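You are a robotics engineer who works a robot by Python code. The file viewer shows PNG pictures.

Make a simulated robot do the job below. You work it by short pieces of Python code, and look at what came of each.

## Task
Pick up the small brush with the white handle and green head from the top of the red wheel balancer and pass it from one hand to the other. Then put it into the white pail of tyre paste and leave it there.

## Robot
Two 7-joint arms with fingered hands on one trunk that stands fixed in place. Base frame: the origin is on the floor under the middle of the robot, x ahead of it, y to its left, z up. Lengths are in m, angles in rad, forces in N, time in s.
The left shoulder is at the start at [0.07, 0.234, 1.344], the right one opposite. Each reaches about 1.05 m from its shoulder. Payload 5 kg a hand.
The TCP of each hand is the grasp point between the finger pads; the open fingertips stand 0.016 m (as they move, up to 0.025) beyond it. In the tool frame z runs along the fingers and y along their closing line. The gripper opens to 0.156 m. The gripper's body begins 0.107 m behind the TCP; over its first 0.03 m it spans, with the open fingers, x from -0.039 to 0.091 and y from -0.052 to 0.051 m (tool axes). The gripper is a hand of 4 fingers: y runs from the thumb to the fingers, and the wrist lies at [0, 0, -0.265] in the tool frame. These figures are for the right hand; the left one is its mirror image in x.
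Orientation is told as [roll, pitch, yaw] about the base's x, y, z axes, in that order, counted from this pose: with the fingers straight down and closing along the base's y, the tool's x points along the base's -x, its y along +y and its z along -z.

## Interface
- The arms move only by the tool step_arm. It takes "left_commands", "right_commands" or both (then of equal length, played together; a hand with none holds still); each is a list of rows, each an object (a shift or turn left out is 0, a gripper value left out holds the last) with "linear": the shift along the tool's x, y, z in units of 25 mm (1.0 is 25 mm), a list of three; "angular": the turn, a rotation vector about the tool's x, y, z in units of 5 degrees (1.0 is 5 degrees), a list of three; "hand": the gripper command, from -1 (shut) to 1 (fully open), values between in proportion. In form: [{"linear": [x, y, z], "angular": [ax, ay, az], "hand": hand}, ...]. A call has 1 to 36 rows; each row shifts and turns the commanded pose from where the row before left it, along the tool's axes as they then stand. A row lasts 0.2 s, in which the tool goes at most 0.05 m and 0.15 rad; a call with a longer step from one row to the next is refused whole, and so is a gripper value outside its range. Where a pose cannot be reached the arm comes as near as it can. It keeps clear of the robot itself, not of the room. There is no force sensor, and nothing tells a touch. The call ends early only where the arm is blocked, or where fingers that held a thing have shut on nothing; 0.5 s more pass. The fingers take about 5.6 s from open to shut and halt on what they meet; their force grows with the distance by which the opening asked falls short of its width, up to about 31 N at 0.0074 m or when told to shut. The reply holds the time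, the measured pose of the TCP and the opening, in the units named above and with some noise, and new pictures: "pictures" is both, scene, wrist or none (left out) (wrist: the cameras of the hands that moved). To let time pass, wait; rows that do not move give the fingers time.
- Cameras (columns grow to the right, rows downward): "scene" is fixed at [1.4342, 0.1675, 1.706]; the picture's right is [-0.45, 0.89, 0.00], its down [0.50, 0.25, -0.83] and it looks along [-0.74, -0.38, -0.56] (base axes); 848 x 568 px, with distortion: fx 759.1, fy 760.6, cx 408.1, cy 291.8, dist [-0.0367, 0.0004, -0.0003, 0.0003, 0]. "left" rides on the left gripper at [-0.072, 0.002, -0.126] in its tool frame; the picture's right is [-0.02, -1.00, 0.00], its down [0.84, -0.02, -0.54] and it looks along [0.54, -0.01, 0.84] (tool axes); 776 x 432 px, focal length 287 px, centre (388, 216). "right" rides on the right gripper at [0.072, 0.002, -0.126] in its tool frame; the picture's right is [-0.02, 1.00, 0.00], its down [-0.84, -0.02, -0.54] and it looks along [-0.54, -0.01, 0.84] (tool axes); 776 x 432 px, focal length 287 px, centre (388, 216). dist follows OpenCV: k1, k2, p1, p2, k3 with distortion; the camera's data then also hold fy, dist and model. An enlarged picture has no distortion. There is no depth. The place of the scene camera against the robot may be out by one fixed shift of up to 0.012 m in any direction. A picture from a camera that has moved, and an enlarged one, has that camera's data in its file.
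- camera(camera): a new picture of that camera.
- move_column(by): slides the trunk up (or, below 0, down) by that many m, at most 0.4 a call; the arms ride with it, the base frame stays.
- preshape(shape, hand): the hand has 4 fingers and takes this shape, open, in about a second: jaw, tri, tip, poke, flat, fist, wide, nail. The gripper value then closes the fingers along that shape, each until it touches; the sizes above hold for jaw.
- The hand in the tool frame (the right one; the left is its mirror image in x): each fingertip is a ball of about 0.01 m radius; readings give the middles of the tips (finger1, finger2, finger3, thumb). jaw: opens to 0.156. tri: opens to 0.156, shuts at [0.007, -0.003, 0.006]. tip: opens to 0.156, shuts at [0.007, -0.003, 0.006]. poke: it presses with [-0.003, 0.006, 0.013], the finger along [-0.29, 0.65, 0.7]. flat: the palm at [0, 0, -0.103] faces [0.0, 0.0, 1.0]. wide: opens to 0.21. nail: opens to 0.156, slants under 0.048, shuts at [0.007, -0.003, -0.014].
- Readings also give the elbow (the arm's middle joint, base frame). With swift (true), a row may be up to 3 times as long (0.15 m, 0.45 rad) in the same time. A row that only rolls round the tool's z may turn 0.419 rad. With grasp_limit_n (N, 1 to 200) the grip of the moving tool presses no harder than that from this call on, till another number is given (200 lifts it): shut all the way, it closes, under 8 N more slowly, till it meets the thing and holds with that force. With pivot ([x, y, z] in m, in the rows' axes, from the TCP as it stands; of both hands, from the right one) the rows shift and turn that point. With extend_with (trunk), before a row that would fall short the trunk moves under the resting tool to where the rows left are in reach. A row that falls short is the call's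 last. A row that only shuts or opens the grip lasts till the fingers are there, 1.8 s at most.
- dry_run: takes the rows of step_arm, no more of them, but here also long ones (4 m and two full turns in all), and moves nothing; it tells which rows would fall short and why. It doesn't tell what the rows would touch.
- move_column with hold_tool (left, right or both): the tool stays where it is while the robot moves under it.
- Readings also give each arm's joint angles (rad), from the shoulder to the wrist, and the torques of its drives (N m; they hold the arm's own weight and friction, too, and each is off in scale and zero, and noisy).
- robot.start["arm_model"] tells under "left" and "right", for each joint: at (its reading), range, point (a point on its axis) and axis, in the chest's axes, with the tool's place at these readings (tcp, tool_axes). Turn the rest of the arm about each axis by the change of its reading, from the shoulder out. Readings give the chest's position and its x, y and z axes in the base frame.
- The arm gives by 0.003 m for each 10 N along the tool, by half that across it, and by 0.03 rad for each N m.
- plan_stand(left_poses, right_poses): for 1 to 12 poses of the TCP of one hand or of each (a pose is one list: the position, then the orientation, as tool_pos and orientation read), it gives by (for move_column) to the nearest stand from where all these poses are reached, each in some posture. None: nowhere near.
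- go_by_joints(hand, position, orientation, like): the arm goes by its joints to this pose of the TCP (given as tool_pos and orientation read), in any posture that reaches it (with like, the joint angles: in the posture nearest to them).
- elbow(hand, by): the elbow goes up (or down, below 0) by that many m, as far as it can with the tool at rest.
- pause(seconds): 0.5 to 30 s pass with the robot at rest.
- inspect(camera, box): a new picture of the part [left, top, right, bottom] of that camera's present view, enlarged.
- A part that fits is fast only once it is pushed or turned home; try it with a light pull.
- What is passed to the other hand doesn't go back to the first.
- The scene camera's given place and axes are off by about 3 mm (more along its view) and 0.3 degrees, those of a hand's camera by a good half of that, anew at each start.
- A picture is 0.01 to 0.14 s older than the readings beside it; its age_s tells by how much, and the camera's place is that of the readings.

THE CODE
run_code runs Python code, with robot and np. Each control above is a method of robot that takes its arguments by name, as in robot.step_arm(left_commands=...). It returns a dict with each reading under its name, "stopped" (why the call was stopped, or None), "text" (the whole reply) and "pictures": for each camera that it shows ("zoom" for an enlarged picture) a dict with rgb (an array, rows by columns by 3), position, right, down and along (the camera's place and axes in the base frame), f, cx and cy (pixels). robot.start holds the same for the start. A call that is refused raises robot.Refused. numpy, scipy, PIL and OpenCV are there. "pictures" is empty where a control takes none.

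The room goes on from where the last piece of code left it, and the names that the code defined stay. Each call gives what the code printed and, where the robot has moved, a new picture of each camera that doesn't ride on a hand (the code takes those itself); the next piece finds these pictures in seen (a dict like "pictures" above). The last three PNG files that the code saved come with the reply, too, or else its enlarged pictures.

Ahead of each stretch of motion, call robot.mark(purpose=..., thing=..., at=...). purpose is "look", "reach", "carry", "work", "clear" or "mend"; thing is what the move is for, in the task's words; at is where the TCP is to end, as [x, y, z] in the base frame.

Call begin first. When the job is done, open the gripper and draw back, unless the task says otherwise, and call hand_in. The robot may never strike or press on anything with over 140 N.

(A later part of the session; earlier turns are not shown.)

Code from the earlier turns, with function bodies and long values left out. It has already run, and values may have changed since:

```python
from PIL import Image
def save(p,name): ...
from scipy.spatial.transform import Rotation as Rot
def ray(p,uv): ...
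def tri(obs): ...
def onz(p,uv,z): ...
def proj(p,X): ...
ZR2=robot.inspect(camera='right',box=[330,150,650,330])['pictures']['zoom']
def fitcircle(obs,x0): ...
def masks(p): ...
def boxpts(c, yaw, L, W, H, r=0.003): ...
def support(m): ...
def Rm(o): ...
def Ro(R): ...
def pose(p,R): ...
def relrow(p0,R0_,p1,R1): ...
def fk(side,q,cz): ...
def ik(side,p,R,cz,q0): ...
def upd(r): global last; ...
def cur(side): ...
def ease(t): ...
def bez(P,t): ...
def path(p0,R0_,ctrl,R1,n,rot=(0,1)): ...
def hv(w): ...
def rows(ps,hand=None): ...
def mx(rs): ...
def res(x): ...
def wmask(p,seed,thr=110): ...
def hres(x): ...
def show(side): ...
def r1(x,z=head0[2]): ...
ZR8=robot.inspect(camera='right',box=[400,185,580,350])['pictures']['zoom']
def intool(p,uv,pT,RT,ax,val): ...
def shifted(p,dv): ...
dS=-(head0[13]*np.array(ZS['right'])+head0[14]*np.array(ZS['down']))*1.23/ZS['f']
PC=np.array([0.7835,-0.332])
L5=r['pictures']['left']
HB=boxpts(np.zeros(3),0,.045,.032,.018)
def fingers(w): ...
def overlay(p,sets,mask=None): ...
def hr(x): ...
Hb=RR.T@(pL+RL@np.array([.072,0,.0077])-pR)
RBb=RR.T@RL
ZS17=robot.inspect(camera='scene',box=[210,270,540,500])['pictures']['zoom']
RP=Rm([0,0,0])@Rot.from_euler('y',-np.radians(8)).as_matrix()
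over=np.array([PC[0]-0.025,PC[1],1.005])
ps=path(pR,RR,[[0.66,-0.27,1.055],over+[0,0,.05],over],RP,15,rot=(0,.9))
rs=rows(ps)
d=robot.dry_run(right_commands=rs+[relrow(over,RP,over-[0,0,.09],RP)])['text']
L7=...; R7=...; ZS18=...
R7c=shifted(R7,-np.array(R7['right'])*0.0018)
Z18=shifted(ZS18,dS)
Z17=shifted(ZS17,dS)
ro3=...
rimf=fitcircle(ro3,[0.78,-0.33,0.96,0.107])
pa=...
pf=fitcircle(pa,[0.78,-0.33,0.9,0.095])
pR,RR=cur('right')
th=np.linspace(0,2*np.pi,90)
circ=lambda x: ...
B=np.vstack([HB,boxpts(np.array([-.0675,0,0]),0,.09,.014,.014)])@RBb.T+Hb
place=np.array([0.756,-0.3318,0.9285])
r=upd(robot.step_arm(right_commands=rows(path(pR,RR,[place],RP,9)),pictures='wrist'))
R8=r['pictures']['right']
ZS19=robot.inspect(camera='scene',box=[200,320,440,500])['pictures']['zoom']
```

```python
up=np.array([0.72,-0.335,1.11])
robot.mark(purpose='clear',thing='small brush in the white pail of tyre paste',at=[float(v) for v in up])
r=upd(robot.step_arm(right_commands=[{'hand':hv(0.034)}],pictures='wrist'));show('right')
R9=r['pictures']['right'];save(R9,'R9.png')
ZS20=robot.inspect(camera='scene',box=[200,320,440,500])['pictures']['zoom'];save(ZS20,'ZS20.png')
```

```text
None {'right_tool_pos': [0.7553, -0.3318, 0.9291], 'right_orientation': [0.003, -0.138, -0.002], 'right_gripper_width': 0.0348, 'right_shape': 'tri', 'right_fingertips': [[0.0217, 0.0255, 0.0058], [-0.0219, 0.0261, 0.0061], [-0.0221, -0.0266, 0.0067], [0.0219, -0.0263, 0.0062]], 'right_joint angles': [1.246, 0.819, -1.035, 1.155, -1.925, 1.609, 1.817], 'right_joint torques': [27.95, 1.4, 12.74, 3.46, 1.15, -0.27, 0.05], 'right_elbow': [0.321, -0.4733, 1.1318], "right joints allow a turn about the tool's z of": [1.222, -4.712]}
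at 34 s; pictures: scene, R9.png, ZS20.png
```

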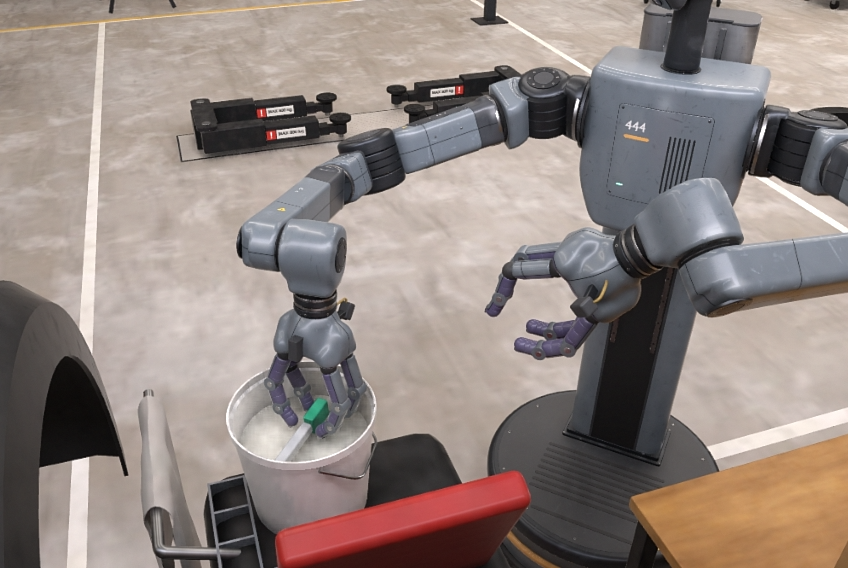

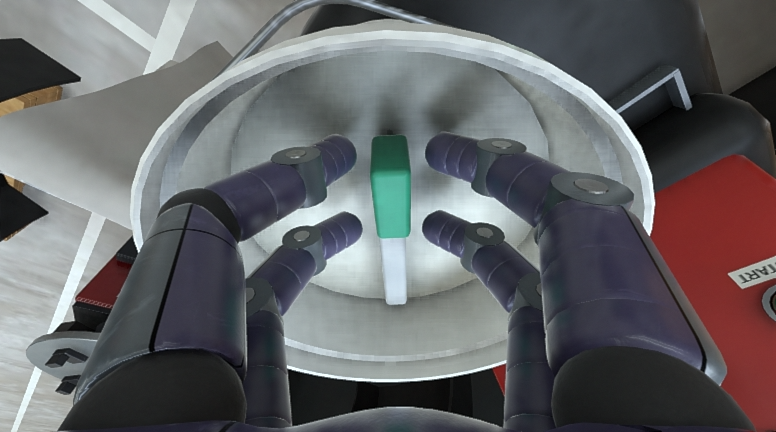

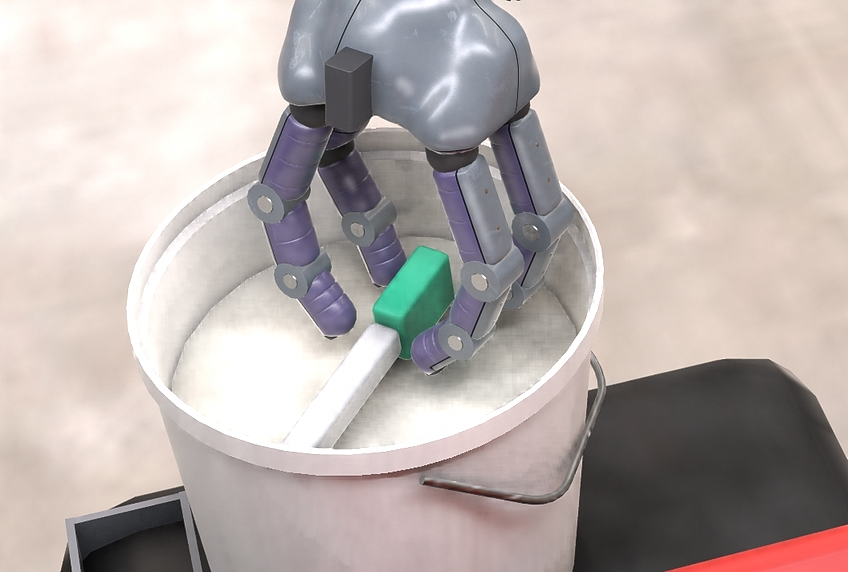

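```python
pR,RR=cur('right');up=np.array([0.68,-0.35,1.12])
robot.mark(purpose='clear',thing='small brush in the white pail of tyre paste',at=[float(v) for v in up])
ps=path(pR,RR,[pR+[0,0,.08],pR+[0,0,.16],up],RR,12);rs=rows(ps)
for (p,_),row in zip(ps,rs):
    if p[2]>1.01: row['hand']=hv(0.075)
d=robot.dry_run(right_commands=rs)['text'];print(d,mx(rs))
if 'every row is in reach' in d:
    r=upd(robot.step_arm(right_commands=rs,pictures='wrist'));show('right')
    R10=r['pictures']['right'];save(R10,'R10.png')
    ZS21=robot.inspect(camera='scene',box=[200,330,560,568])['pictures']['zoom'];save(ZS21,'ZS21.png')
```

```text
every row is in reach
right fingertips at the last pose, as now bent (base frame): [[0.659, -0.325, 1.11], [0.702, -0.324, 1.116], [0.702, -0.377, 1.115], [0.659, -0.377, 1.11]] (np.float64(0.026781601586386414), np.float64(0.0))
None {'right_tool_pos': [0.6794, -0.3494, 1.12], 'right_orientation': [0.003, -0.138, -0.002], 'right_gripper_width': 0.0746, 'right_shape': 'tri', 'right_fingertips': [[0.0209, 0.0462, 0.0063], [-0.0225, 0.0476, 0.0063], [-0.0217, -0.0469, 0.006], [0.0215, -0.047, 0.0065]], 'right_joint angles': [1.496, 0.969, -1.018, 1.347, -1.78, 1.906, 1.883], 'right_joint torques': [24.39, -1.28, 13.54, 1.02, 1.15, -0.16, -0.09], 'right_elbow': [0.294, -0.5065, 1.1974], "right joints allow a turn about the tool's z of": [1.047, -4.887]}
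at 37 s; pictures: scene, R10.png, ZS21.png
```

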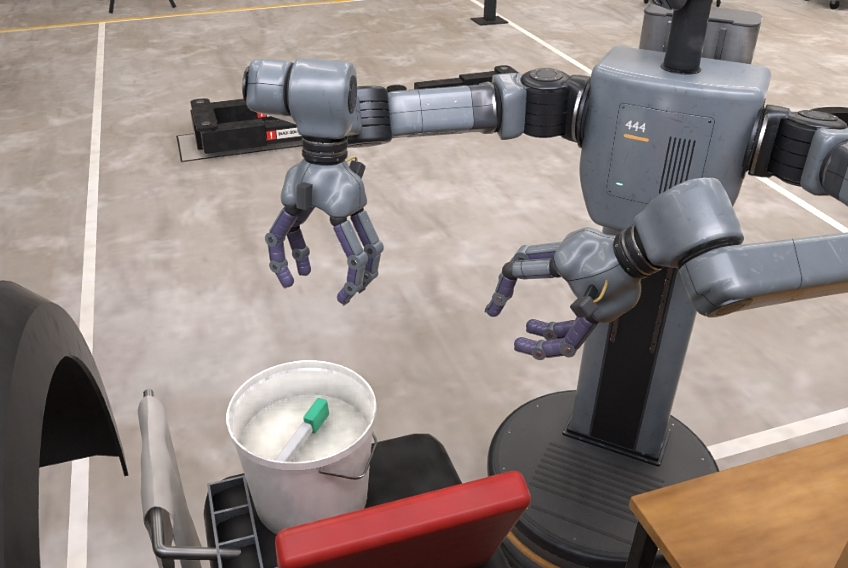

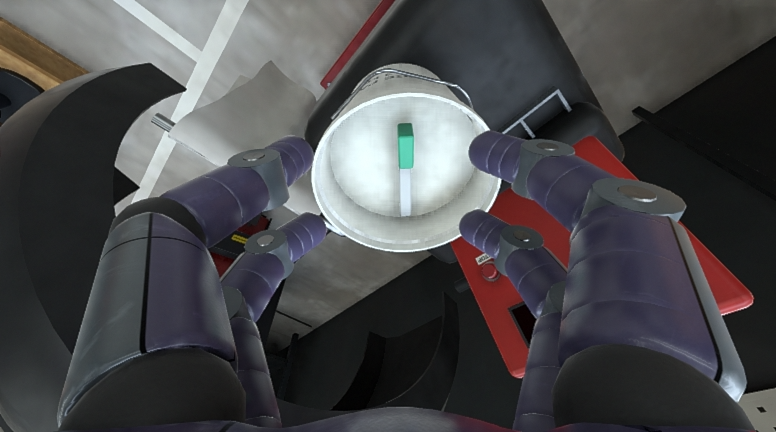

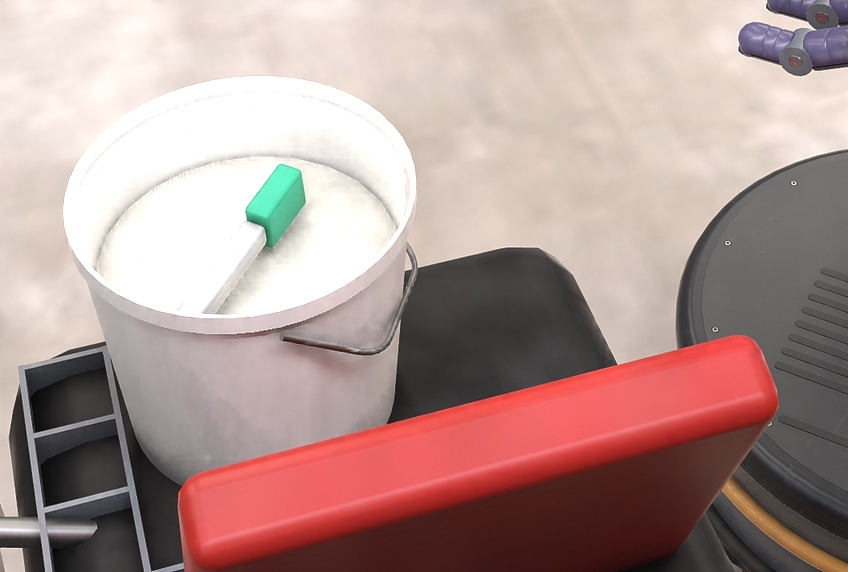

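Request:
hand_in()

```text
Handed in.
```

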